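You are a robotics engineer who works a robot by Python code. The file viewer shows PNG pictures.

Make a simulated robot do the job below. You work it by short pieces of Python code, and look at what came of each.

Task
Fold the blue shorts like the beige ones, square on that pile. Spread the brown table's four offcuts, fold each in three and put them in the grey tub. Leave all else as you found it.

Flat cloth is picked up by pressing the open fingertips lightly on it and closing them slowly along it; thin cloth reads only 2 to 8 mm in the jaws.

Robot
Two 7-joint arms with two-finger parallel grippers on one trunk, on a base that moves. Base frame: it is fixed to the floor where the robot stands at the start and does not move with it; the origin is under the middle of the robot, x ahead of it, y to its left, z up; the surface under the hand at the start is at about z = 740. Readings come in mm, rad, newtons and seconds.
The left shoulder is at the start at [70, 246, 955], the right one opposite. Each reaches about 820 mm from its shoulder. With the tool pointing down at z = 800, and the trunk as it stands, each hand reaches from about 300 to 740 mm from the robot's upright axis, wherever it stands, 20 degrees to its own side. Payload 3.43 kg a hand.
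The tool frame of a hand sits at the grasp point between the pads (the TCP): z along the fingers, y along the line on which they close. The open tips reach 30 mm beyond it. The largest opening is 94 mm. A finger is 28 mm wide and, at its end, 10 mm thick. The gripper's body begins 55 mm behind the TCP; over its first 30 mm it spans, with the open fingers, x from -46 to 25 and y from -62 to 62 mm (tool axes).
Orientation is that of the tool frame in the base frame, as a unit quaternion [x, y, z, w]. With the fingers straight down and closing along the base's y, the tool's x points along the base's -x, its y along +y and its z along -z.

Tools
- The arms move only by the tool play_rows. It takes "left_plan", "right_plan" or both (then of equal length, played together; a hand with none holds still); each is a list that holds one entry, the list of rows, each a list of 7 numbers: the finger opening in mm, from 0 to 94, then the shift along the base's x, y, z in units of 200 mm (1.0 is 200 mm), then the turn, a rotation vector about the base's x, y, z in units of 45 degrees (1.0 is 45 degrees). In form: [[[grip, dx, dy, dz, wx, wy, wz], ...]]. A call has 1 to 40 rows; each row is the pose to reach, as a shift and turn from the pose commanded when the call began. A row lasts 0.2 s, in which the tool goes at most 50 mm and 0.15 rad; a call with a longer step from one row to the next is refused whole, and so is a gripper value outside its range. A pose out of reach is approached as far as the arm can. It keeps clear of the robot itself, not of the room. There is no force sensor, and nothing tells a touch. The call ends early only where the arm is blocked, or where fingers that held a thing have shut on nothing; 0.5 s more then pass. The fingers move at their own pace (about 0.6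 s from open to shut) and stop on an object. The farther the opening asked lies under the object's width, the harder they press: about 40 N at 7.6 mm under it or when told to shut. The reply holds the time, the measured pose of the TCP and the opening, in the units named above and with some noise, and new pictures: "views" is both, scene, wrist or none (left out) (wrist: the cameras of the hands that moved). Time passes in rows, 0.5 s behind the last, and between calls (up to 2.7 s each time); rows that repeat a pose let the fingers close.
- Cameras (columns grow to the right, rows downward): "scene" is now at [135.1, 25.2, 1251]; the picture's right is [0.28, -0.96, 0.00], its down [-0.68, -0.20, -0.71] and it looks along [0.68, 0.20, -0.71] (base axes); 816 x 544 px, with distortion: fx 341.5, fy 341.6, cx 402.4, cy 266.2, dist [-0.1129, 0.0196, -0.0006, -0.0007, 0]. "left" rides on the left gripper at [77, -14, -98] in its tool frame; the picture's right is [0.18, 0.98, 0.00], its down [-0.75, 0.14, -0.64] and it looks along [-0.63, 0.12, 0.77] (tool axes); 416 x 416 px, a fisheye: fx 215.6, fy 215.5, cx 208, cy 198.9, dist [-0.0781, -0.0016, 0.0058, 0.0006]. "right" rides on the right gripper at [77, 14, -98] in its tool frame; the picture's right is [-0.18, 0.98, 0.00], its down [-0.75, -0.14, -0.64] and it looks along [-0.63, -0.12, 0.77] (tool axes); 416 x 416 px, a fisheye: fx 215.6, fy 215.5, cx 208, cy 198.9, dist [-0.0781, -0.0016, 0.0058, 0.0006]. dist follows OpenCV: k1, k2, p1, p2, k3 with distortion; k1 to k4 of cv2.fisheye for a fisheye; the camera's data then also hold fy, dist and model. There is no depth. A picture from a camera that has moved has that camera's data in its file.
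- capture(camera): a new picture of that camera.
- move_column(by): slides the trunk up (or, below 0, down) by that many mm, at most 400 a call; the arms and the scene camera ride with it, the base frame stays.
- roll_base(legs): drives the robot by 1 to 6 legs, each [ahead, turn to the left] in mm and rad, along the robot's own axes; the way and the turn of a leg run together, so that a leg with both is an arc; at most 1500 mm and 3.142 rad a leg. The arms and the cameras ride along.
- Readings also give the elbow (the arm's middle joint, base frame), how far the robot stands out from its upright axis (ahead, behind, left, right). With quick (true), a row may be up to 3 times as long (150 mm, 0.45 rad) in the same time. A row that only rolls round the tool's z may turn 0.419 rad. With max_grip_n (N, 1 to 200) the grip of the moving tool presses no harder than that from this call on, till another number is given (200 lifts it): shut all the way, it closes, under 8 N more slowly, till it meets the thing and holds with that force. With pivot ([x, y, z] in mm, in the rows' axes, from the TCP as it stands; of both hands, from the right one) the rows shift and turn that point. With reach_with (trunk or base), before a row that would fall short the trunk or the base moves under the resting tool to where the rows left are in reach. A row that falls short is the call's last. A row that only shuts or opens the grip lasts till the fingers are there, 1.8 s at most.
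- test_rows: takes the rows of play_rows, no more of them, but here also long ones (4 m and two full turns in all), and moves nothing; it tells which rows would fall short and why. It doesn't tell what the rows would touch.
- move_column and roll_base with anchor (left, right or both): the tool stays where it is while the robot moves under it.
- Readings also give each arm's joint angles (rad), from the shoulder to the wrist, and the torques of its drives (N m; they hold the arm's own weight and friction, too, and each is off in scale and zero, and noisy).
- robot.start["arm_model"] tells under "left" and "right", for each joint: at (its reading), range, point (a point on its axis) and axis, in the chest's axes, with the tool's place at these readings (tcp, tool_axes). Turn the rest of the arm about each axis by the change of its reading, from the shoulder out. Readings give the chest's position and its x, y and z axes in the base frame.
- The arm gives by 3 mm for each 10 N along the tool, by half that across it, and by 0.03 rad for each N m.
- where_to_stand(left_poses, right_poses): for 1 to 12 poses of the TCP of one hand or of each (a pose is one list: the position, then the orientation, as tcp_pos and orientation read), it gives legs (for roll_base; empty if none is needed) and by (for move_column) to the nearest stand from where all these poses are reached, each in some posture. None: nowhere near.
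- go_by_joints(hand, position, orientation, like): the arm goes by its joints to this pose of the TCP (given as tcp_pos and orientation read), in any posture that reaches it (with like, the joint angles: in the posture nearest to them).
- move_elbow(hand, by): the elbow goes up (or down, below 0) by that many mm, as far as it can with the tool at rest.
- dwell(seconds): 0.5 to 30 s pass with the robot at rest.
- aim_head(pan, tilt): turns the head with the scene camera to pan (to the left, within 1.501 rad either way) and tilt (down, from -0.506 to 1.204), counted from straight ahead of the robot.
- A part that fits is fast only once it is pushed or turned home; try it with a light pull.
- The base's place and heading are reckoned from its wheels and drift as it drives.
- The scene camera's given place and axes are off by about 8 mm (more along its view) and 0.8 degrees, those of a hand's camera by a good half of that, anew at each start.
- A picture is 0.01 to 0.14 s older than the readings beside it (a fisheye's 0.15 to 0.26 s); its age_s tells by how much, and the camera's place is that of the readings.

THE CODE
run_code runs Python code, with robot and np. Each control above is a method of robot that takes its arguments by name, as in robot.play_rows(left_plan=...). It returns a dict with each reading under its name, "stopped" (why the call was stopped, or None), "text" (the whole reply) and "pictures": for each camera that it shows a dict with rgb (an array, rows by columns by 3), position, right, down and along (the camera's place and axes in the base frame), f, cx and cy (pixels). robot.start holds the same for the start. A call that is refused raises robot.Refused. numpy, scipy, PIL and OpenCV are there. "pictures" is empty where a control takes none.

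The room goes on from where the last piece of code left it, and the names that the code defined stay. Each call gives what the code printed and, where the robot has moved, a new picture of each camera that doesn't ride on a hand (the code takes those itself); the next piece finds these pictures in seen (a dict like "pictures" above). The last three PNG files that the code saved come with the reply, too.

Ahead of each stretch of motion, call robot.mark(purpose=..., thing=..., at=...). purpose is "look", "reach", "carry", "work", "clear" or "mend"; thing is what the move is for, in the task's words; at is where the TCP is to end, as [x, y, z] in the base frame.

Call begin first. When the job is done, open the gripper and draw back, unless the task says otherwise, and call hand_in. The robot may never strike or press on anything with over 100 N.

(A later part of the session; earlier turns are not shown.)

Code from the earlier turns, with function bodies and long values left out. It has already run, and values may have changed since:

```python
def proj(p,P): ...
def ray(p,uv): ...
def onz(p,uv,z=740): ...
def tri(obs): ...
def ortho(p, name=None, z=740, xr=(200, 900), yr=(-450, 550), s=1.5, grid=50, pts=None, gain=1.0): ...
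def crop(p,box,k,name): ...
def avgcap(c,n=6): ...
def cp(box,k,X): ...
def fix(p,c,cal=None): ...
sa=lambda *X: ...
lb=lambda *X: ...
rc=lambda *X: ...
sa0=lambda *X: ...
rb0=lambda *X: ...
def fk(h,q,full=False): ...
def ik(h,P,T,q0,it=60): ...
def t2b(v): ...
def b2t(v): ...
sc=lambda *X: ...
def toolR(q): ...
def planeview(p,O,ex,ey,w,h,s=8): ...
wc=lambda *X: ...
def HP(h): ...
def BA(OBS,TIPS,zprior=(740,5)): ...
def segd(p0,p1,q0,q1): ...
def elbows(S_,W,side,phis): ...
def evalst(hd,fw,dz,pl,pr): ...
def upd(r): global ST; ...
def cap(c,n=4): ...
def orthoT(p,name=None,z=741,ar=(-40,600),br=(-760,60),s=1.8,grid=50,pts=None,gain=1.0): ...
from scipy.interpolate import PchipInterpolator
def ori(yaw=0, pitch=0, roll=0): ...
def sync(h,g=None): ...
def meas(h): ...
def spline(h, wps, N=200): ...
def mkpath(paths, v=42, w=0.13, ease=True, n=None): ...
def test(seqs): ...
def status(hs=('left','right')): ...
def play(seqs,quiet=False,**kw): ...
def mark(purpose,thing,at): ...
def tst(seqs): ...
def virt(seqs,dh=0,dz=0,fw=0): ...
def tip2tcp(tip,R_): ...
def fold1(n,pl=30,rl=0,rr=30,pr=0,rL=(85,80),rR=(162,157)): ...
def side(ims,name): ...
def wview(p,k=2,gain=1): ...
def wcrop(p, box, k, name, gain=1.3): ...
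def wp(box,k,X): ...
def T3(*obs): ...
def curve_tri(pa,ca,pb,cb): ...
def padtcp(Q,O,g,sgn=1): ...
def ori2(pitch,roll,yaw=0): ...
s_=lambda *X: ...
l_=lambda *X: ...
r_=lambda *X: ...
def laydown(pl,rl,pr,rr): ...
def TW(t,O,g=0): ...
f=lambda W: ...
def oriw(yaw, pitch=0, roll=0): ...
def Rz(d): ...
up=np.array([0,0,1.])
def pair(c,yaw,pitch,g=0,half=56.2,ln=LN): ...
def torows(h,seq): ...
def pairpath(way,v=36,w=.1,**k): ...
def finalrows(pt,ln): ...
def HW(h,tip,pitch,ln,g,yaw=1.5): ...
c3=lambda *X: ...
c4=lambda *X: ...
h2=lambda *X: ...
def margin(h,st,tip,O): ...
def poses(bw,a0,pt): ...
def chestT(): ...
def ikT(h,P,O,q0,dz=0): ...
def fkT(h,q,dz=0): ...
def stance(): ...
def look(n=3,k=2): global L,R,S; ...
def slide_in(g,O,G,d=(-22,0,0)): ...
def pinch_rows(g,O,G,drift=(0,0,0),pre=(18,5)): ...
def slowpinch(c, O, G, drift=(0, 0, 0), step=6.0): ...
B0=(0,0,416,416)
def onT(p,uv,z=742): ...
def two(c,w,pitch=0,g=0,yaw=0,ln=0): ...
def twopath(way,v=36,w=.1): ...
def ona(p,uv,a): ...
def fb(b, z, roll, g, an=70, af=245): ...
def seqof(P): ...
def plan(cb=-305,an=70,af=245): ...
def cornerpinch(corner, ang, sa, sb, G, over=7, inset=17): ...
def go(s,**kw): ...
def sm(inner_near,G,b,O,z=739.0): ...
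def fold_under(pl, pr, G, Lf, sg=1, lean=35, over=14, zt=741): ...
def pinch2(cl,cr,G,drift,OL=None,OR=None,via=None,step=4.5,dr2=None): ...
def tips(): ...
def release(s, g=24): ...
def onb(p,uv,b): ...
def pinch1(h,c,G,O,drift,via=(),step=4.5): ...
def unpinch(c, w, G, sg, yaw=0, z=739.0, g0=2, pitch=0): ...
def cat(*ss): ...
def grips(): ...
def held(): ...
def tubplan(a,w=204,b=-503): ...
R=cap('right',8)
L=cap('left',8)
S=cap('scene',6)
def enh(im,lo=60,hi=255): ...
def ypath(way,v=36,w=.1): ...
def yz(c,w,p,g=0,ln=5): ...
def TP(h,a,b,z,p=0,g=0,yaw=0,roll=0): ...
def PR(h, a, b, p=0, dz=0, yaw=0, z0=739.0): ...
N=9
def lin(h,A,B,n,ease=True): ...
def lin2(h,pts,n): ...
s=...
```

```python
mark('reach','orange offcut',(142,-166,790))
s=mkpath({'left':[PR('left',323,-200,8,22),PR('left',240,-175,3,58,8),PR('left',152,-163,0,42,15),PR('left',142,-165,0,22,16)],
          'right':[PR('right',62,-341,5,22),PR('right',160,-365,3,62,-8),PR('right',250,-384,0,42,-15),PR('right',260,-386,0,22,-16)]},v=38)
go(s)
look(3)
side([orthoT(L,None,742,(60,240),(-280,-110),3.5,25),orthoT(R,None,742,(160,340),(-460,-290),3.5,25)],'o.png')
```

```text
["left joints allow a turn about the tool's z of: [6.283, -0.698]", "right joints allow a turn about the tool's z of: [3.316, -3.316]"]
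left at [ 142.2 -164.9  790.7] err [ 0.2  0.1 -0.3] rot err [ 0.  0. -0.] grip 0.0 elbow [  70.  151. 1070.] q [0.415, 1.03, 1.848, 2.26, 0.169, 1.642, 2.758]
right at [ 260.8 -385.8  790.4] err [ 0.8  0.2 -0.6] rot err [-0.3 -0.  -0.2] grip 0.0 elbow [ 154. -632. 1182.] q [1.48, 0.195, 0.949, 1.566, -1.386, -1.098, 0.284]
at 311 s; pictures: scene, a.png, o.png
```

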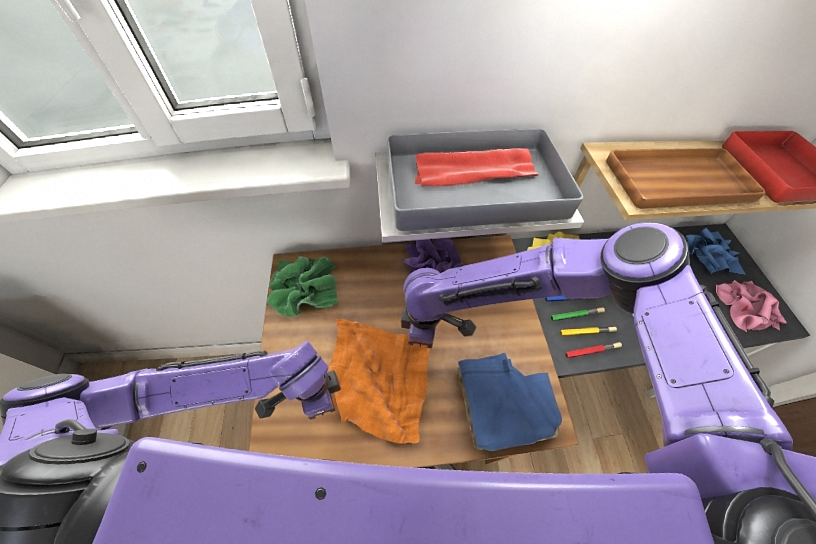

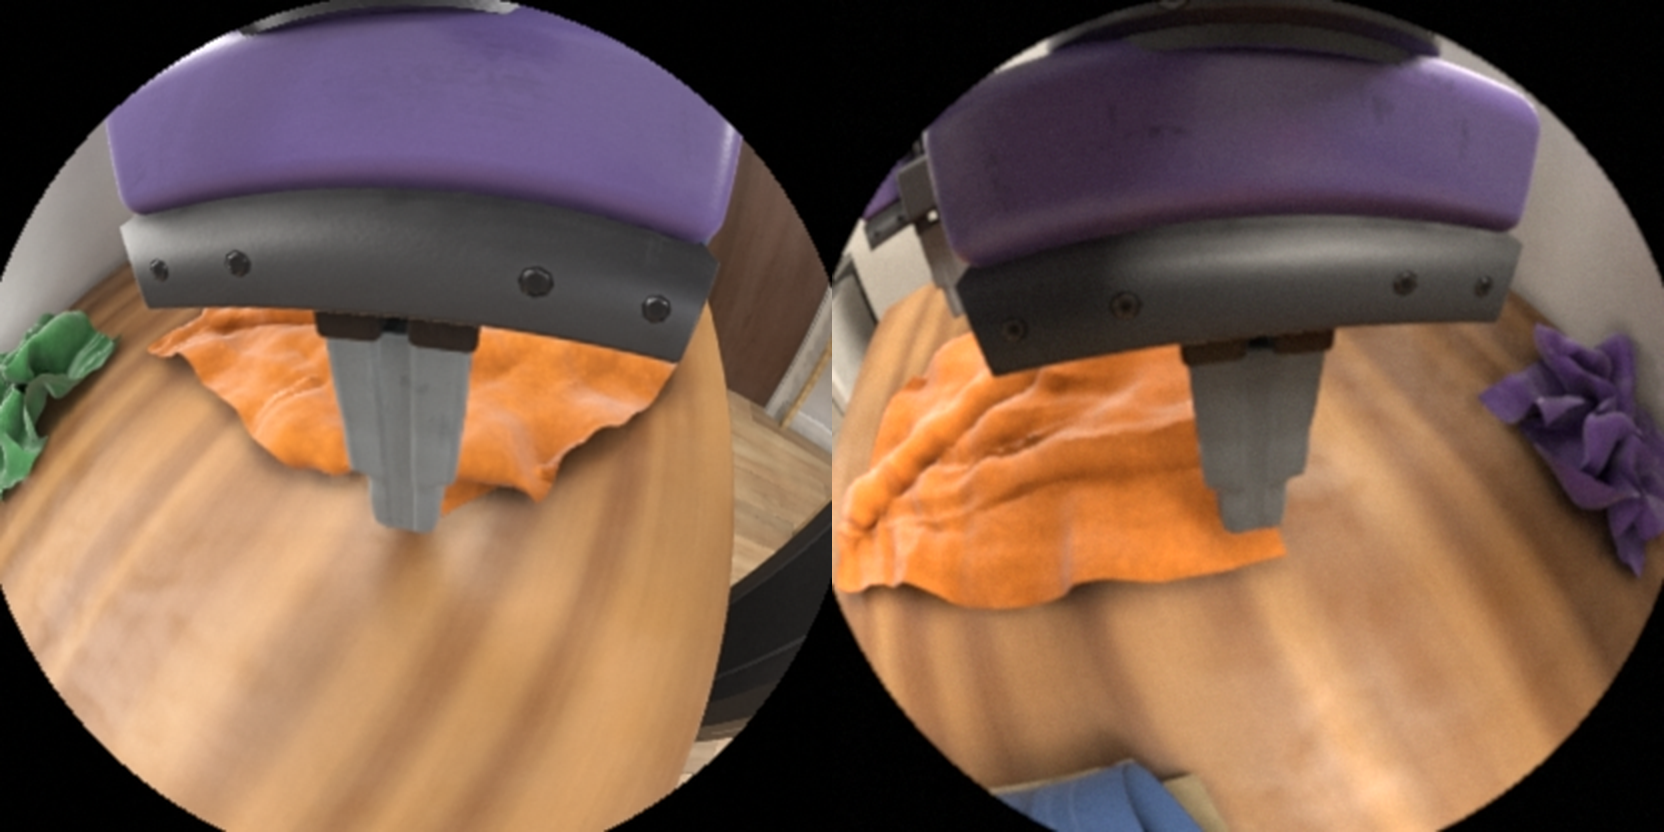

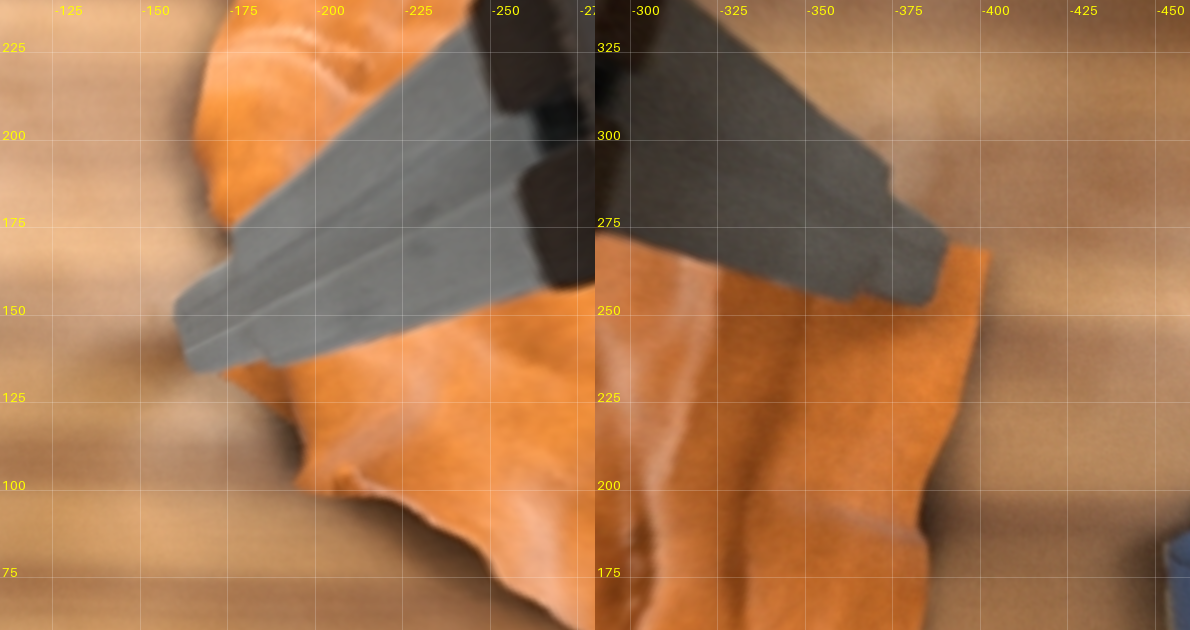

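```python
mark('work','orange offcut',(112,-116,771))
s={'left':[PR('left',140,-166.5,0,7,16),PR('left',139,-167,0,0,16),PR('left',139,-167,0,.05,16)]+lin('left',(139,-167,0,0,16),(112,-116,0,0,16),6),
   'right':[PR('right',258,-383,0,7,-16),PR('right',258,-383,0,0,-16),PR('right',258,-383,0,.05,-16)]+lin('right',(258,-383,0,0,-16),(264,-395,0,0,-16),6)}
go(s)
look(3);orthoT(S,'s.png',743,(0,420),(-480,-60),2.3)
```

```text
["left joints allow a turn about the tool's z of: [6.283, -0.175]", "right joints allow a turn about the tool's z of: [3.316, -3.142]"]
left at [ 111.9 -117.1  770.9] err [-0.1 -1.1  1.9] rot err [-0.3 -0.2 -0. ] grip 0.0 elbow [  43.  180. 1102.] q [0.304, 1.197, 1.826, 2.299, 0.171, 1.428, 2.836]
right at [ 263.9 -393.8  771.4] err [-0.1  1.2  2.4] rot err [ 0.1 -0.2 -0. ] grip 0.0 elbow [ 151. -633. 1168.] q [1.428, 0.202, 0.946, 1.511, -1.417, -1.068, 0.237]
at 313 s; pictures: scene, a.png, s.png
```

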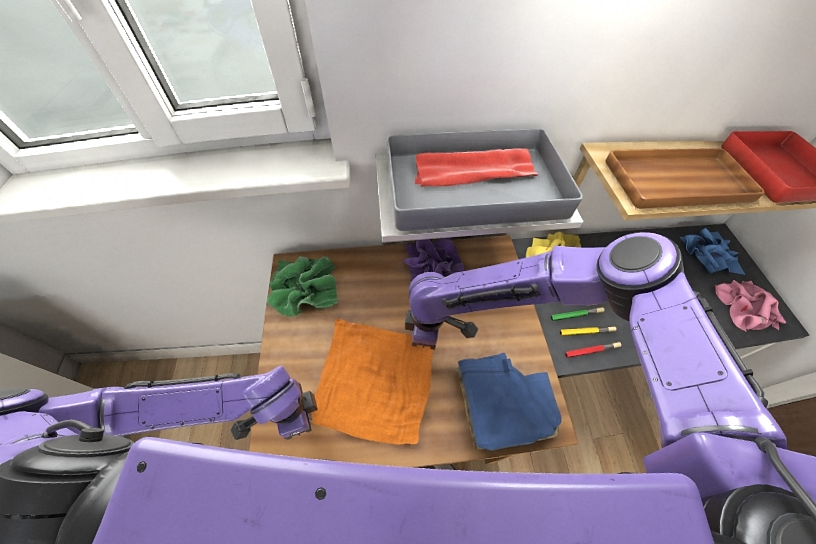

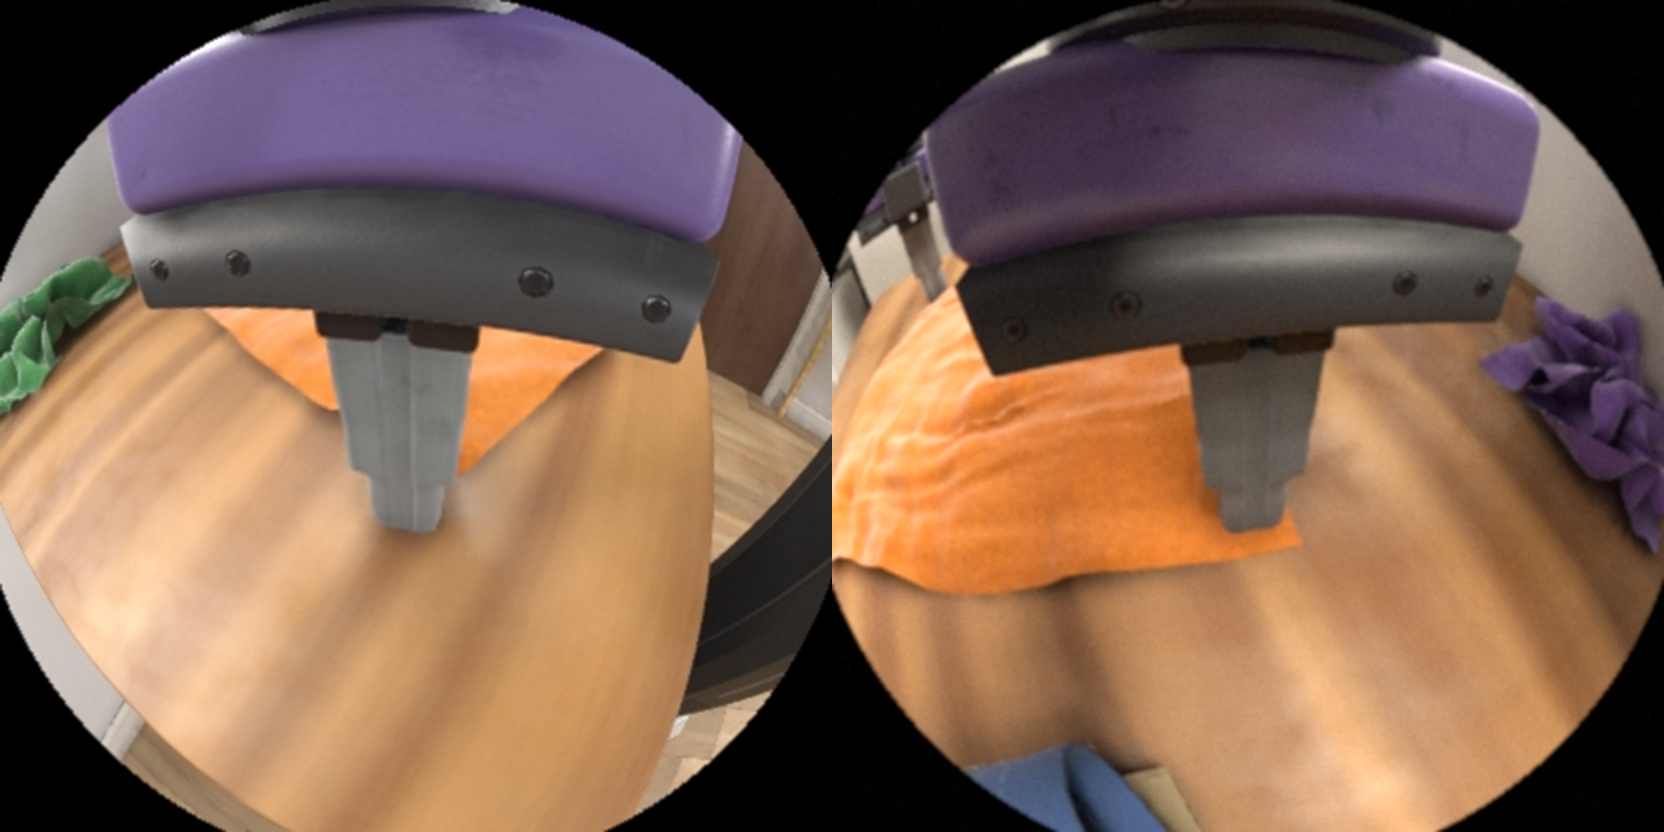

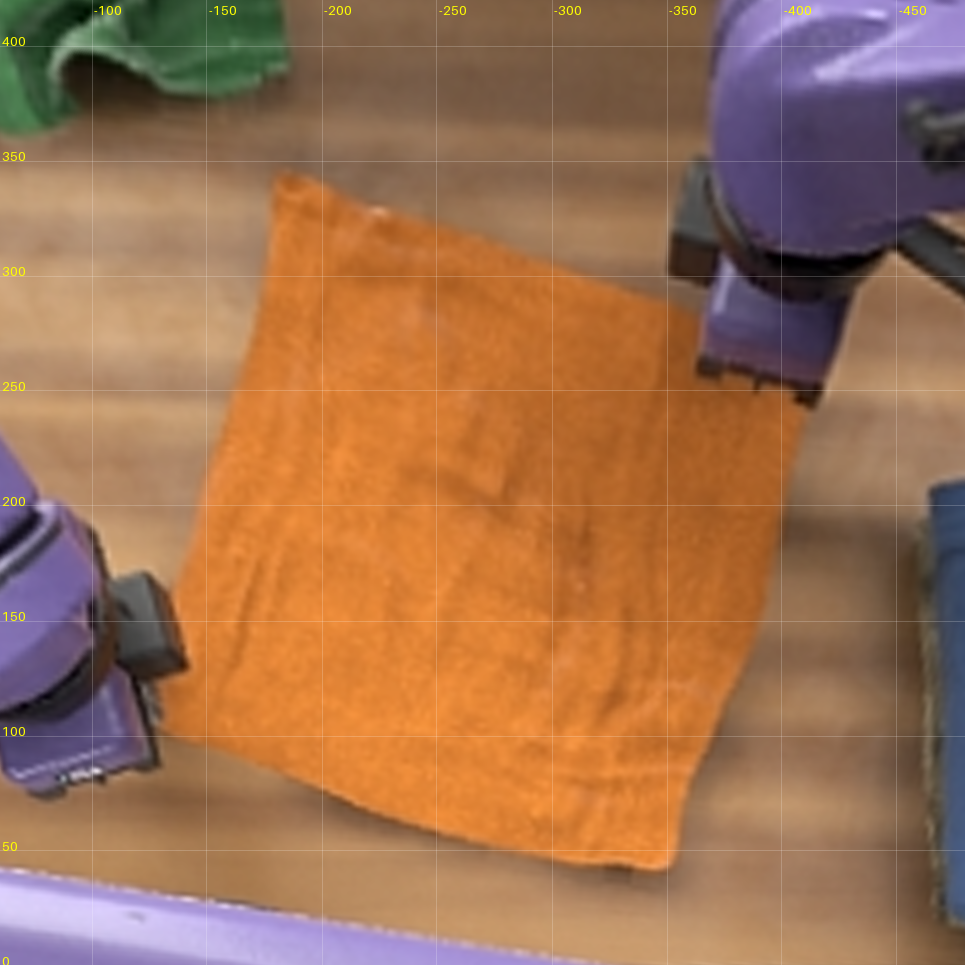

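```python
mark('reach','orange offcut',(181,-158,790))
OLp=oriw(270-16.5);ORp=oriw(90-16.5)
cl=np.array([181,-158,738.8]);cr=np.array([121,-361,738.8])
s=mkpath({'left':[TP('left',115,-118,762,0,8,14),TP('left',152,-140,788,0,36,-3),TW(cl+up*22,OLp,44)],'right':[TP('right',260,-394,762,0,8,-16),TP('right',185,-376,792,0,36,-16),TW(cr+up*22,ORp,44)]},v=34)
go(s)
look(3)
side([orthoT(L,None,742,(90,280),(-260,-90),3.5,25),orthoT(R,None,742,(20,210),(-440,-270),3.5,25)],'o.png');orthoT(S,'s.png',743,(0,420),(-480,-60),2.3)
```

```text
["left joints allow a turn about the tool's z of: [6.283, -1.396]", "right joints allow a turn about the tool's z of: [2.094, -3.84]"]
left at [ 181.2 -157.8  790.6] err [ 0.2  0.2 -0.2] rot err [0.  0.2 0.3] grip 42.9 elbow [  91.  148. 1084.] q [0.571, 1.037, 1.78, 2.175, 0.312, 1.574, 2.168]
right at [ 121.  -361.3  791. ] err [ 0.  -0.3  0.2] rot err [ 0.  -0.3 -0. ] grip 42.9 elbow [ 157. -624. 1188.] q [1.506, 0.159, 0.848, 1.974, -1.684, -1.103, 0.833]
at 315 s; pictures: scene, a.png, o.png, s.png
```

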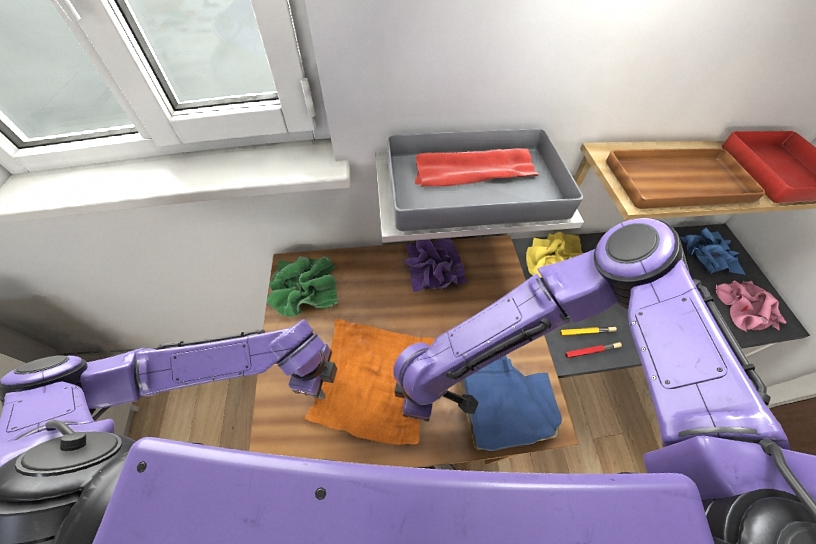

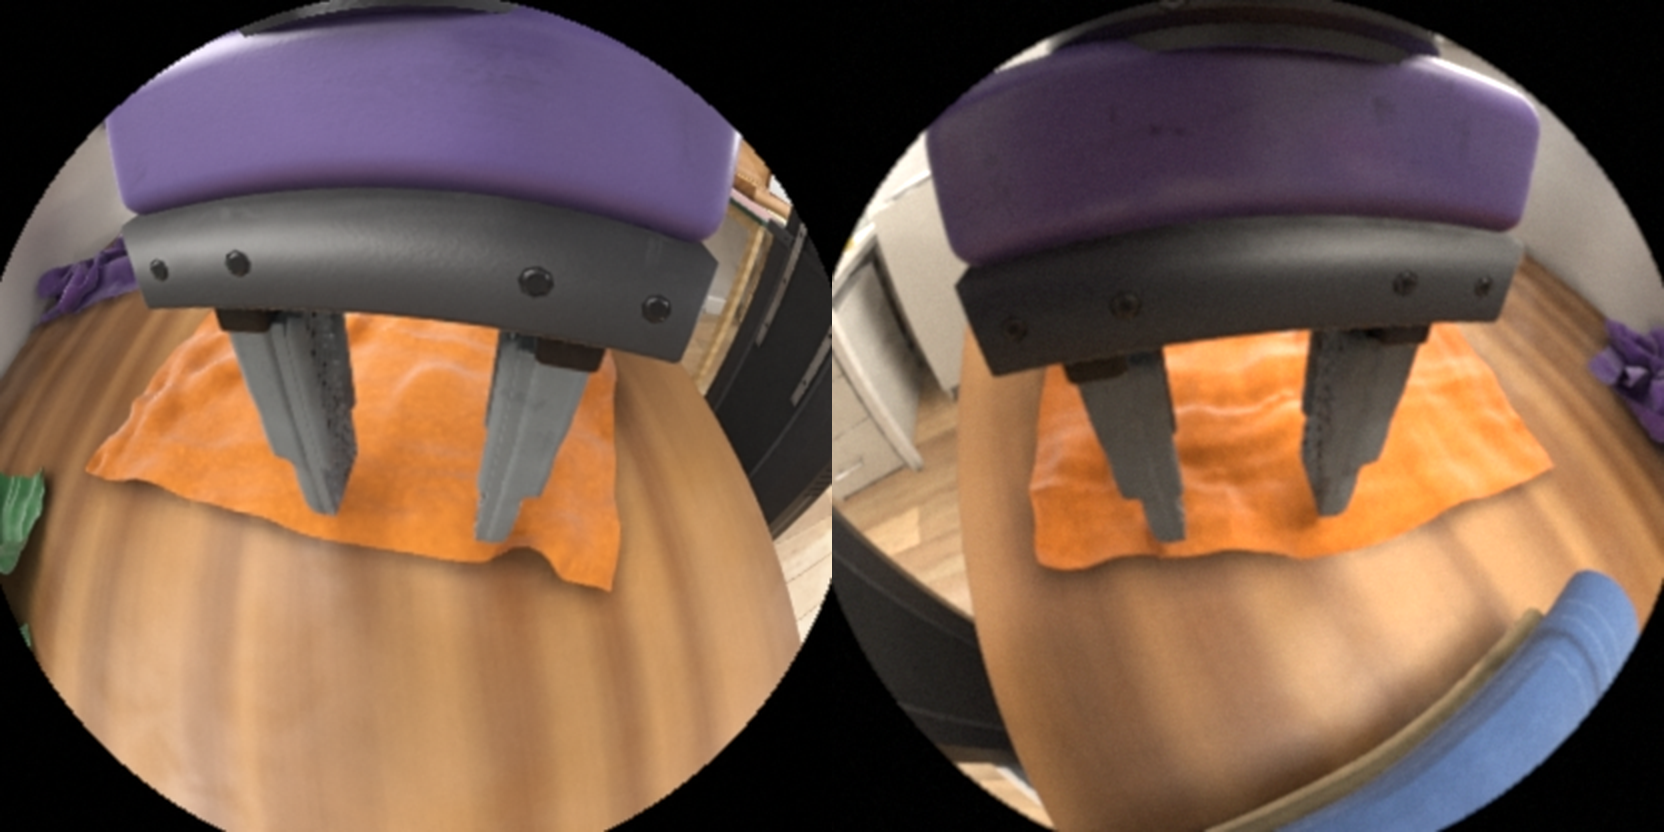

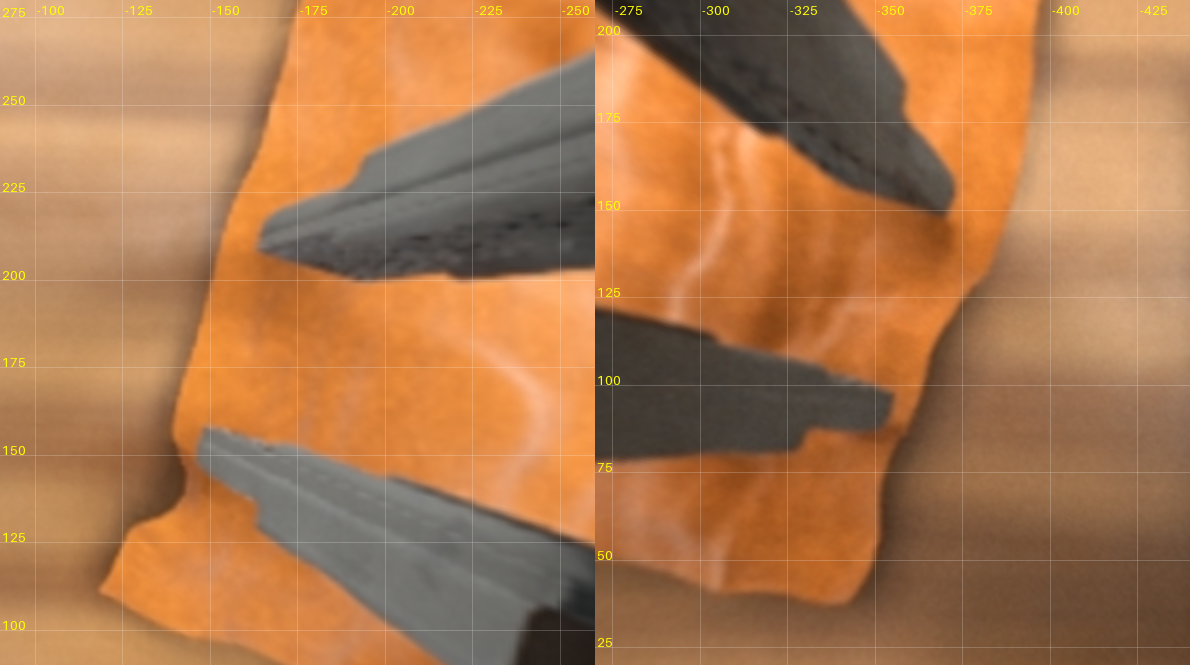

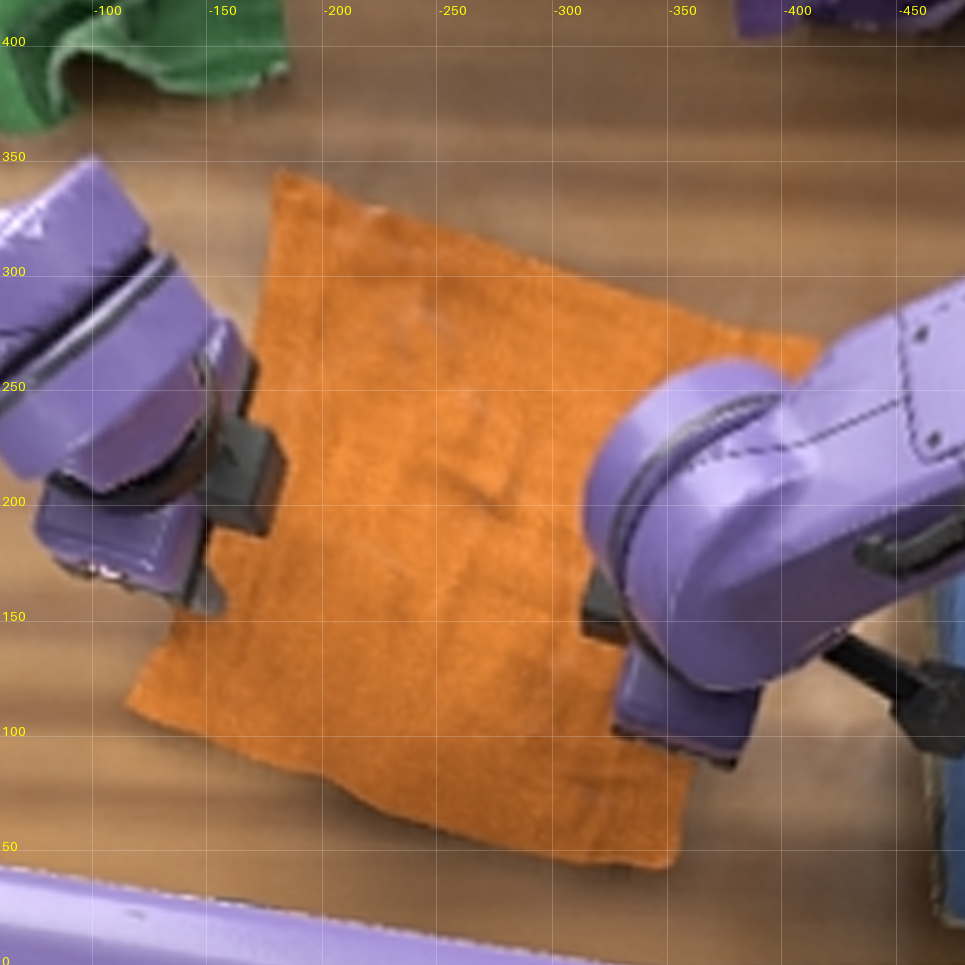

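```python
def thirdpinch(cl,cr,thing,G=44):
    cl=np.array([*cl[:2],738.8]);cr=np.array([*cr[:2],738.8]);d=cl-cr
    yaw=np.degrees(np.arctan2(-d[0],d[1]));u=Rz(yaw)@[1,0,0];OL=oriw(270+yaw);OR=oriw(90+yaw)
    mark('work',thing,cl+u*20+up*32)
    s={h:[TW(c+up*7,O,G),TW(c,O,G),TW(c+up*.05,O,G)]+slowpinch(c,O,G,u*20,4.5) for h,c,O in (('left',cl,OL),('right',cr,OR))}
    go(s);print(grips())
    return (cl+cr)/2+u*20,np.linalg.norm(d),yaw
c,w,yaw=thirdpinch((180,-162),(118.5,-354),'orange offcut')
print(c,w,yaw);held()
w+=3
mark('carry','orange offcut',(275,-360,1190))
s=twopath([(c+[6,-3,36],w-2,0,0,yaw),((205,-290,865),w,2,0,yaw*.7),((240,-345,960),w,9,0,yaw*.3),((264,-410,1060),w,18),((286,-462,1165),w,28)],v=34)
go(s);print(grips())
look(3);crop(S,(330,60,640,320),5,'s.png')
```

```text
["left joints allow a turn about the tool's z of: [6.283, -1.396]", "right joints allow a turn about the tool's z of: [2.269, -3.84]"]
left at [ 197.3 -168.7  771. ] err [-1.7 -0.6  2.2] rot err [0.  0.2 0.2] grip 7.8 elbow [  97.  132. 1068.] q [0.564, 0.958, 1.794, 2.065, 0.316, 1.56, 2.114]
right at [ 136.3 -359.5  771.4] err [-1.3  0.6  2.6] rot err [0.4 0.1 0.2] grip 2.2 elbow [ 156. -620. 1174.] q [1.459, 0.147, 0.845, 1.876, -1.677, -1.066, 0.766]
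[7.8, 2.2]
[ 168.29675443 -264.10091353  738.8       ] 201.60915157799758 -17.760911924937506
["left joints allow a turn about the tool's z of: [5.76, -1.047]", "right joints allow a turn about the tool's z of: [3.316, -2.967]"]
left at [ 271.7 -360.5 1191.9] err [-0.2 -0.8  0.4] rot err [0.2 0.  0.2] grip 2.2 elbow [ 244.  -46. 1263.] q [1.674, 0.335, 1.88, 1.979, 0.286, 2.534, 2.25]
right at [ 272.5 -564.5 1191.3] err [ 0.6 -0.2 -0.2] rot err [-0.1 -0.1  0.1] grip 1.9 elbow [ -42. -812. 1333.] q [2.367, 1.075, 1.168, 2.217, -1.033, -1.567, -0.154]
[2.2, 1.9]
at 323 s; pictures: scene, a.png, s.png
```

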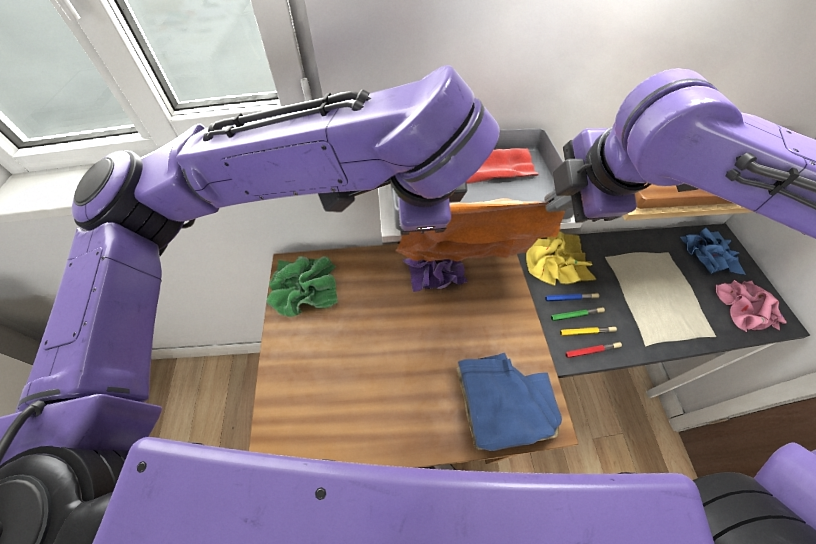

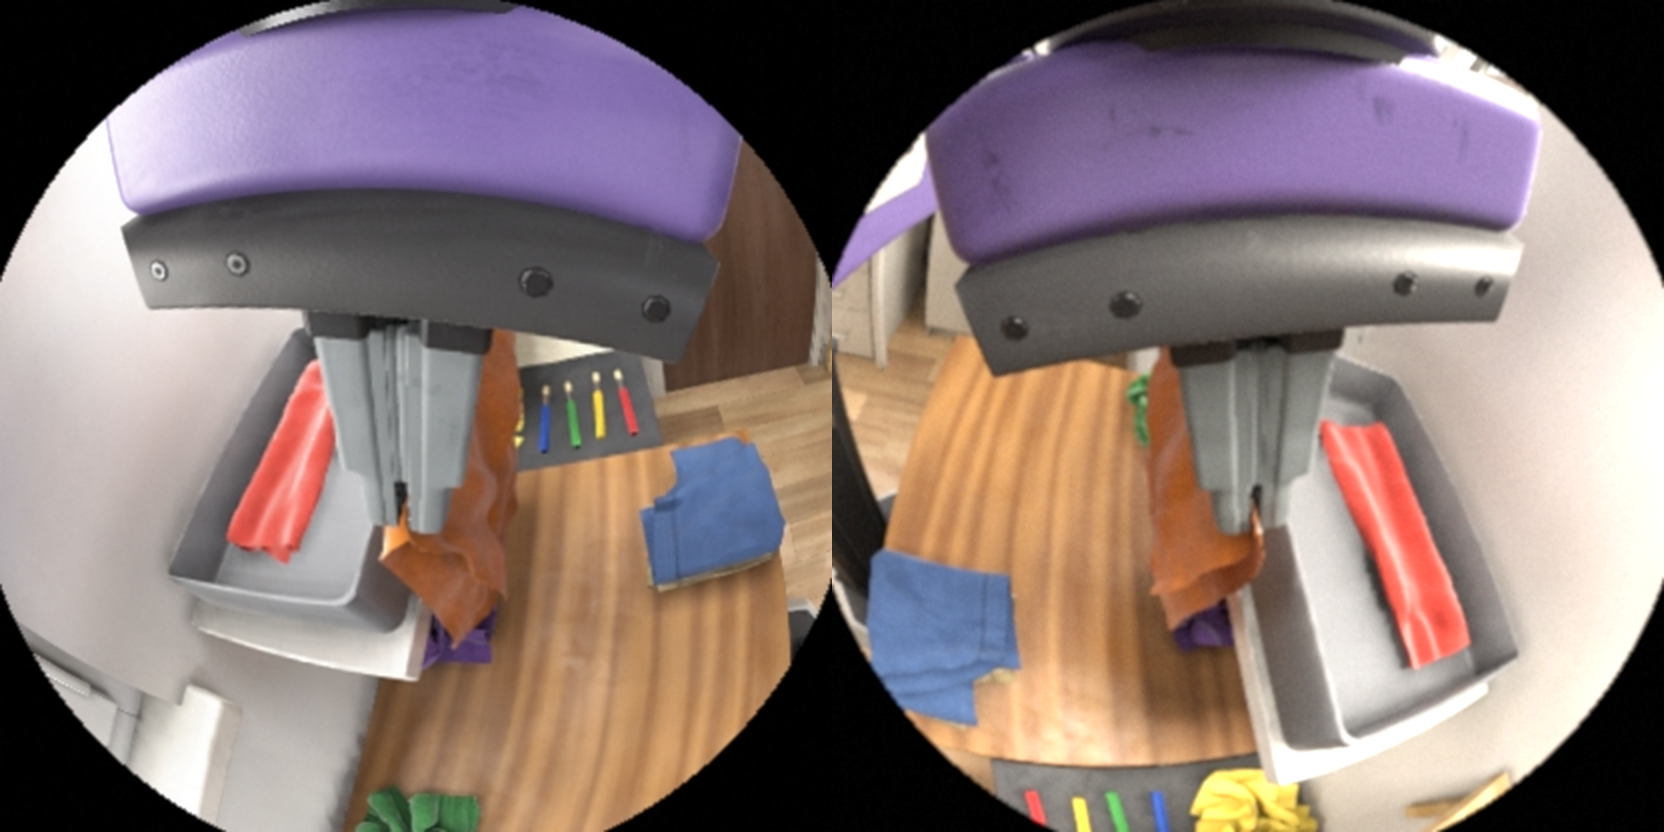

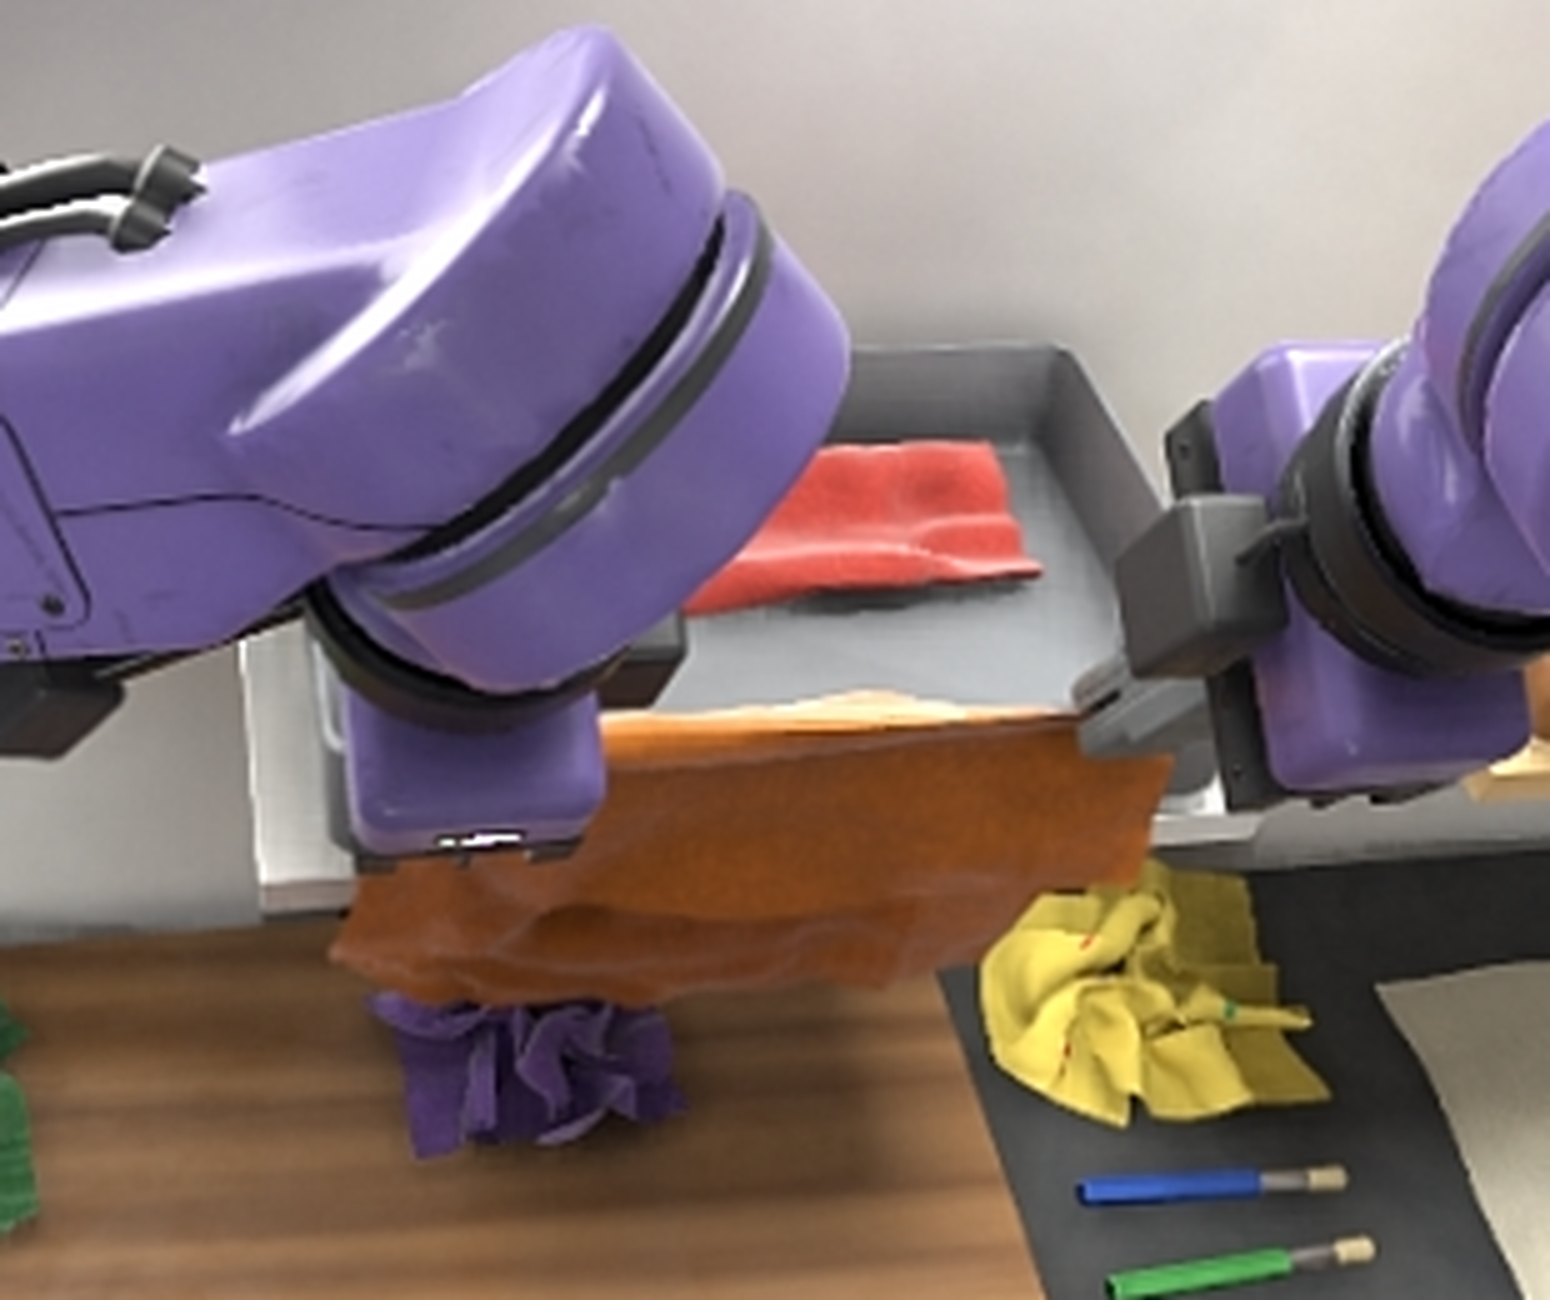

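```python
tb=-506
mark('work','orange offcut',(498,-404,1192))
s=twopath([((325,-492,1184),w,30),((400,tb,1190),w,30),((468,tb,1184),w,28),((511,tb,1165),w,27)],v=24)
go(s);print(grips())
look(3);crop(S,(370,90,600,250),6,'s.png')
```

```text
["left joints allow a turn about the tool's z of: [5.061, -1.571]", "right joints allow a turn about the tool's z of: [4.538, -2.269]"]
left at [ 497.3 -403.4 1191.6] err [-0.   0.3 -0.1] rot err [-0.  -0.   0.2] grip 2.2 elbow [ 237. -136. 1255.] q [1.642, 0.016, 1.93, 0.953, 0.314, 2.047, 1.88]
right at [ 497.2 -607.9 1191.1] err [-0.2  0.4 -0.6] rot err [-0.1 -0.2  0. ] grip 1.9 elbow [  95. -717. 1329.] q [2.018, 0.543, 1.232, 1.173, -0.981, -1.421, -0.719]
[2.2, 1.9]
at 326 s; pictures: scene, a.png, s.png
```

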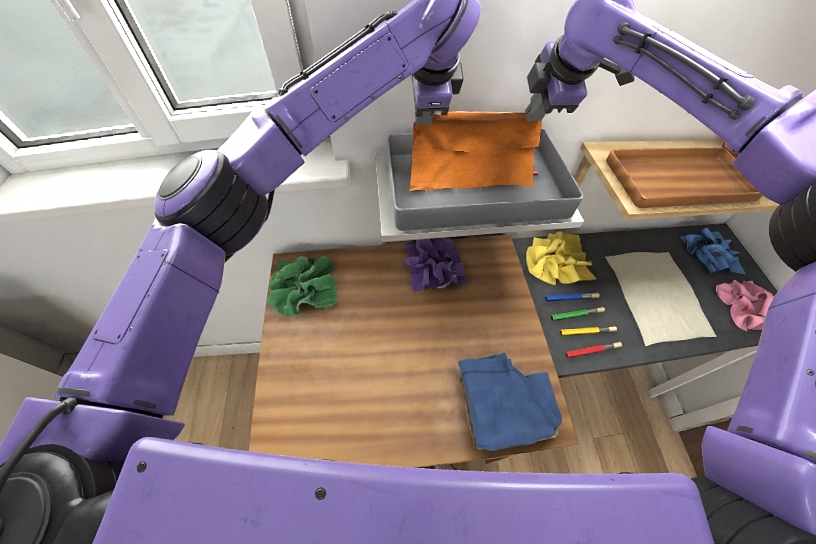

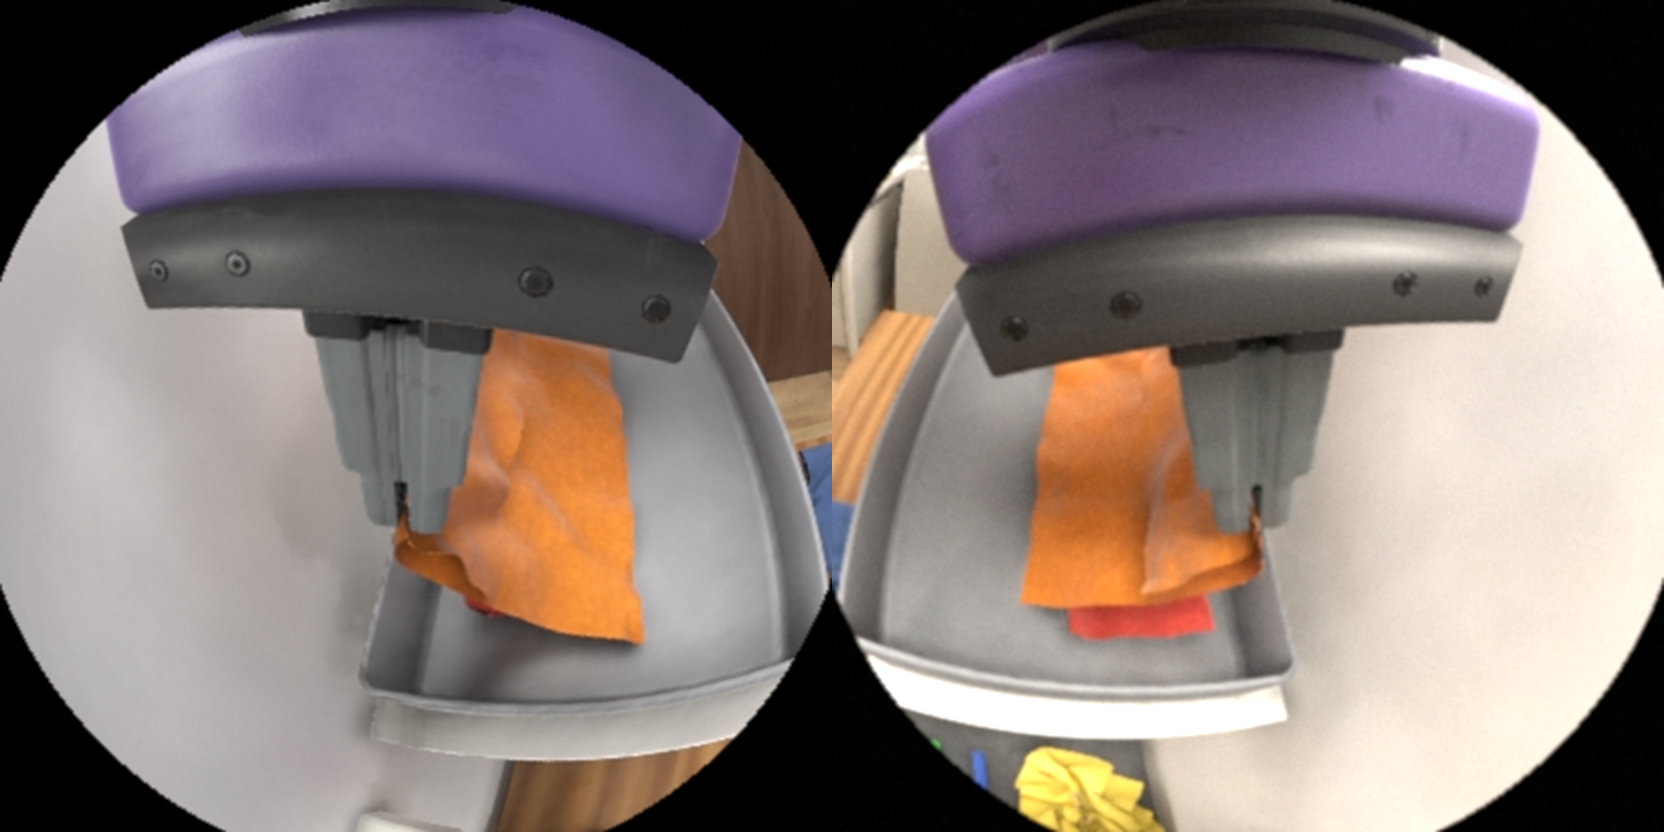

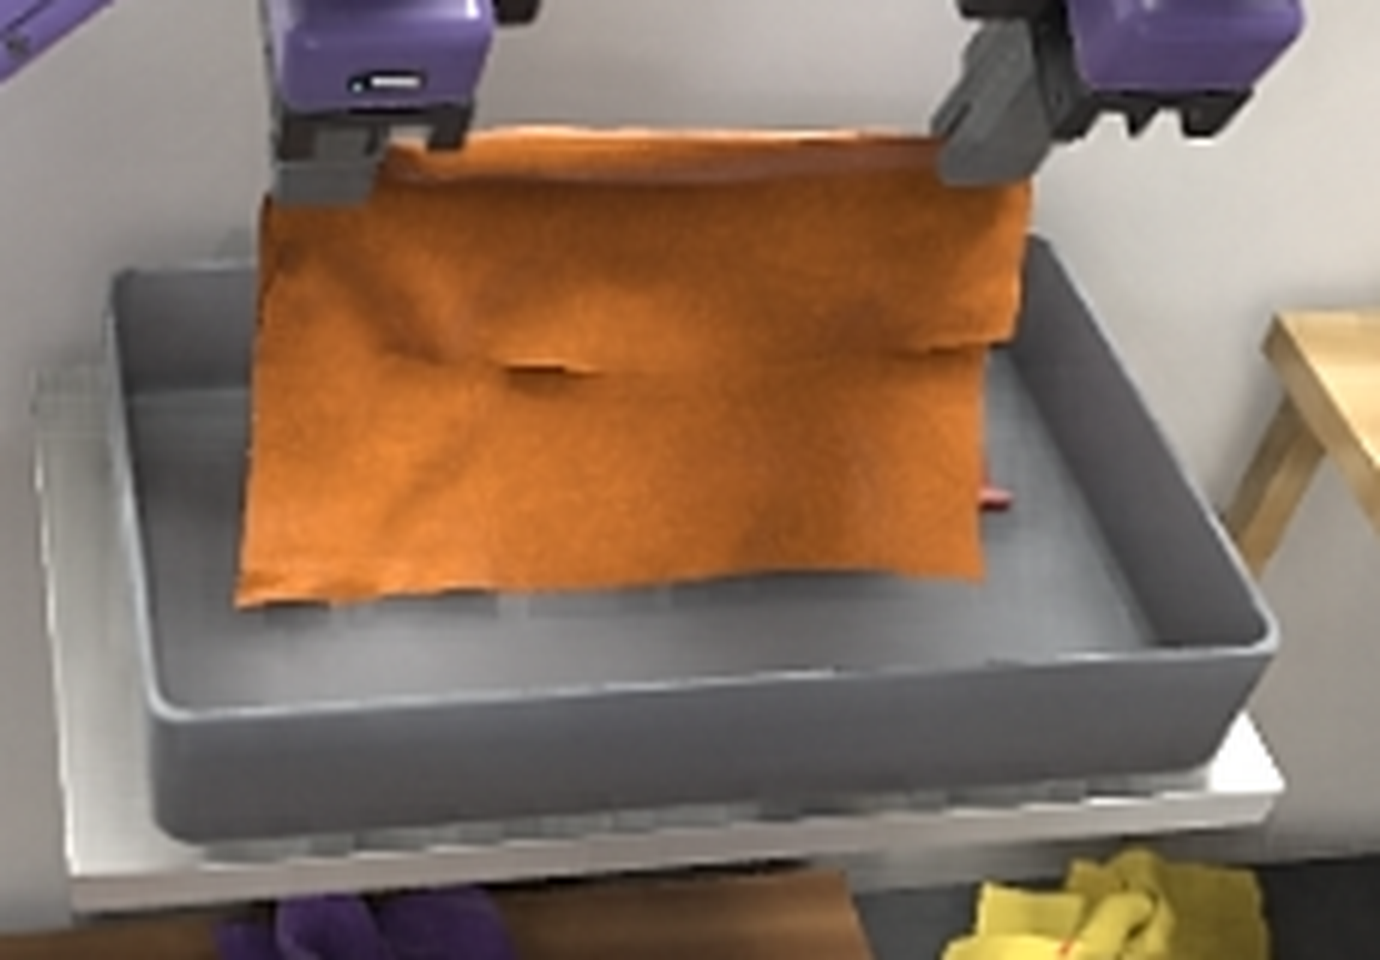

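```python
bx=(370,90,600,250)
print(T3((S,cp(bx,6,(236,605))),(L,wp(B0,2,(642,643)))),T3((S,cp(bx,6,(983,581))),(R,wp(B0,2,(190,602)))))
mark('work','orange offcut',(535,-404,1163))
s=twopath([((533,tb,1151),w,28),((549,tb,1138),w,29)],v=17)
go(s);print(grips())
look(3);crop(S,(370,90,600,250),6,'s.png')
```

```text
(array([ 435.5, -372.5, 1065.7]), [0.7, 0.7]) (array([ 435.2, -616.3, 1056.9]), [0.9, 0.9])
["left joints allow a turn about the tool's z of: [5.061, -1.222]", "right joints allow a turn about the tool's z of: [4.538, -2.269]"]
left at [ 534.7 -404.2 1163.8] err [ 0.2 -0.5 -0.4] rot err [-0.2  0.   0.1] grip 2.2 elbow [ 232. -156. 1243.] q [1.599, -0.054, 1.957, 0.773, 0.305, 1.878, 1.876]
right at [ 535.4 -608.9 1164. ] err [ 0.9 -0.6 -0.2] rot err [-0.1  0.1  0.1] grip 1.9 elbow [ 118. -692. 1310.] q [1.925, 0.436, 1.23, 0.981, -1.007, -1.326, -0.829]
[2.2, 1.9]
at 327 s; pictures: scene, a.png, s.png
```

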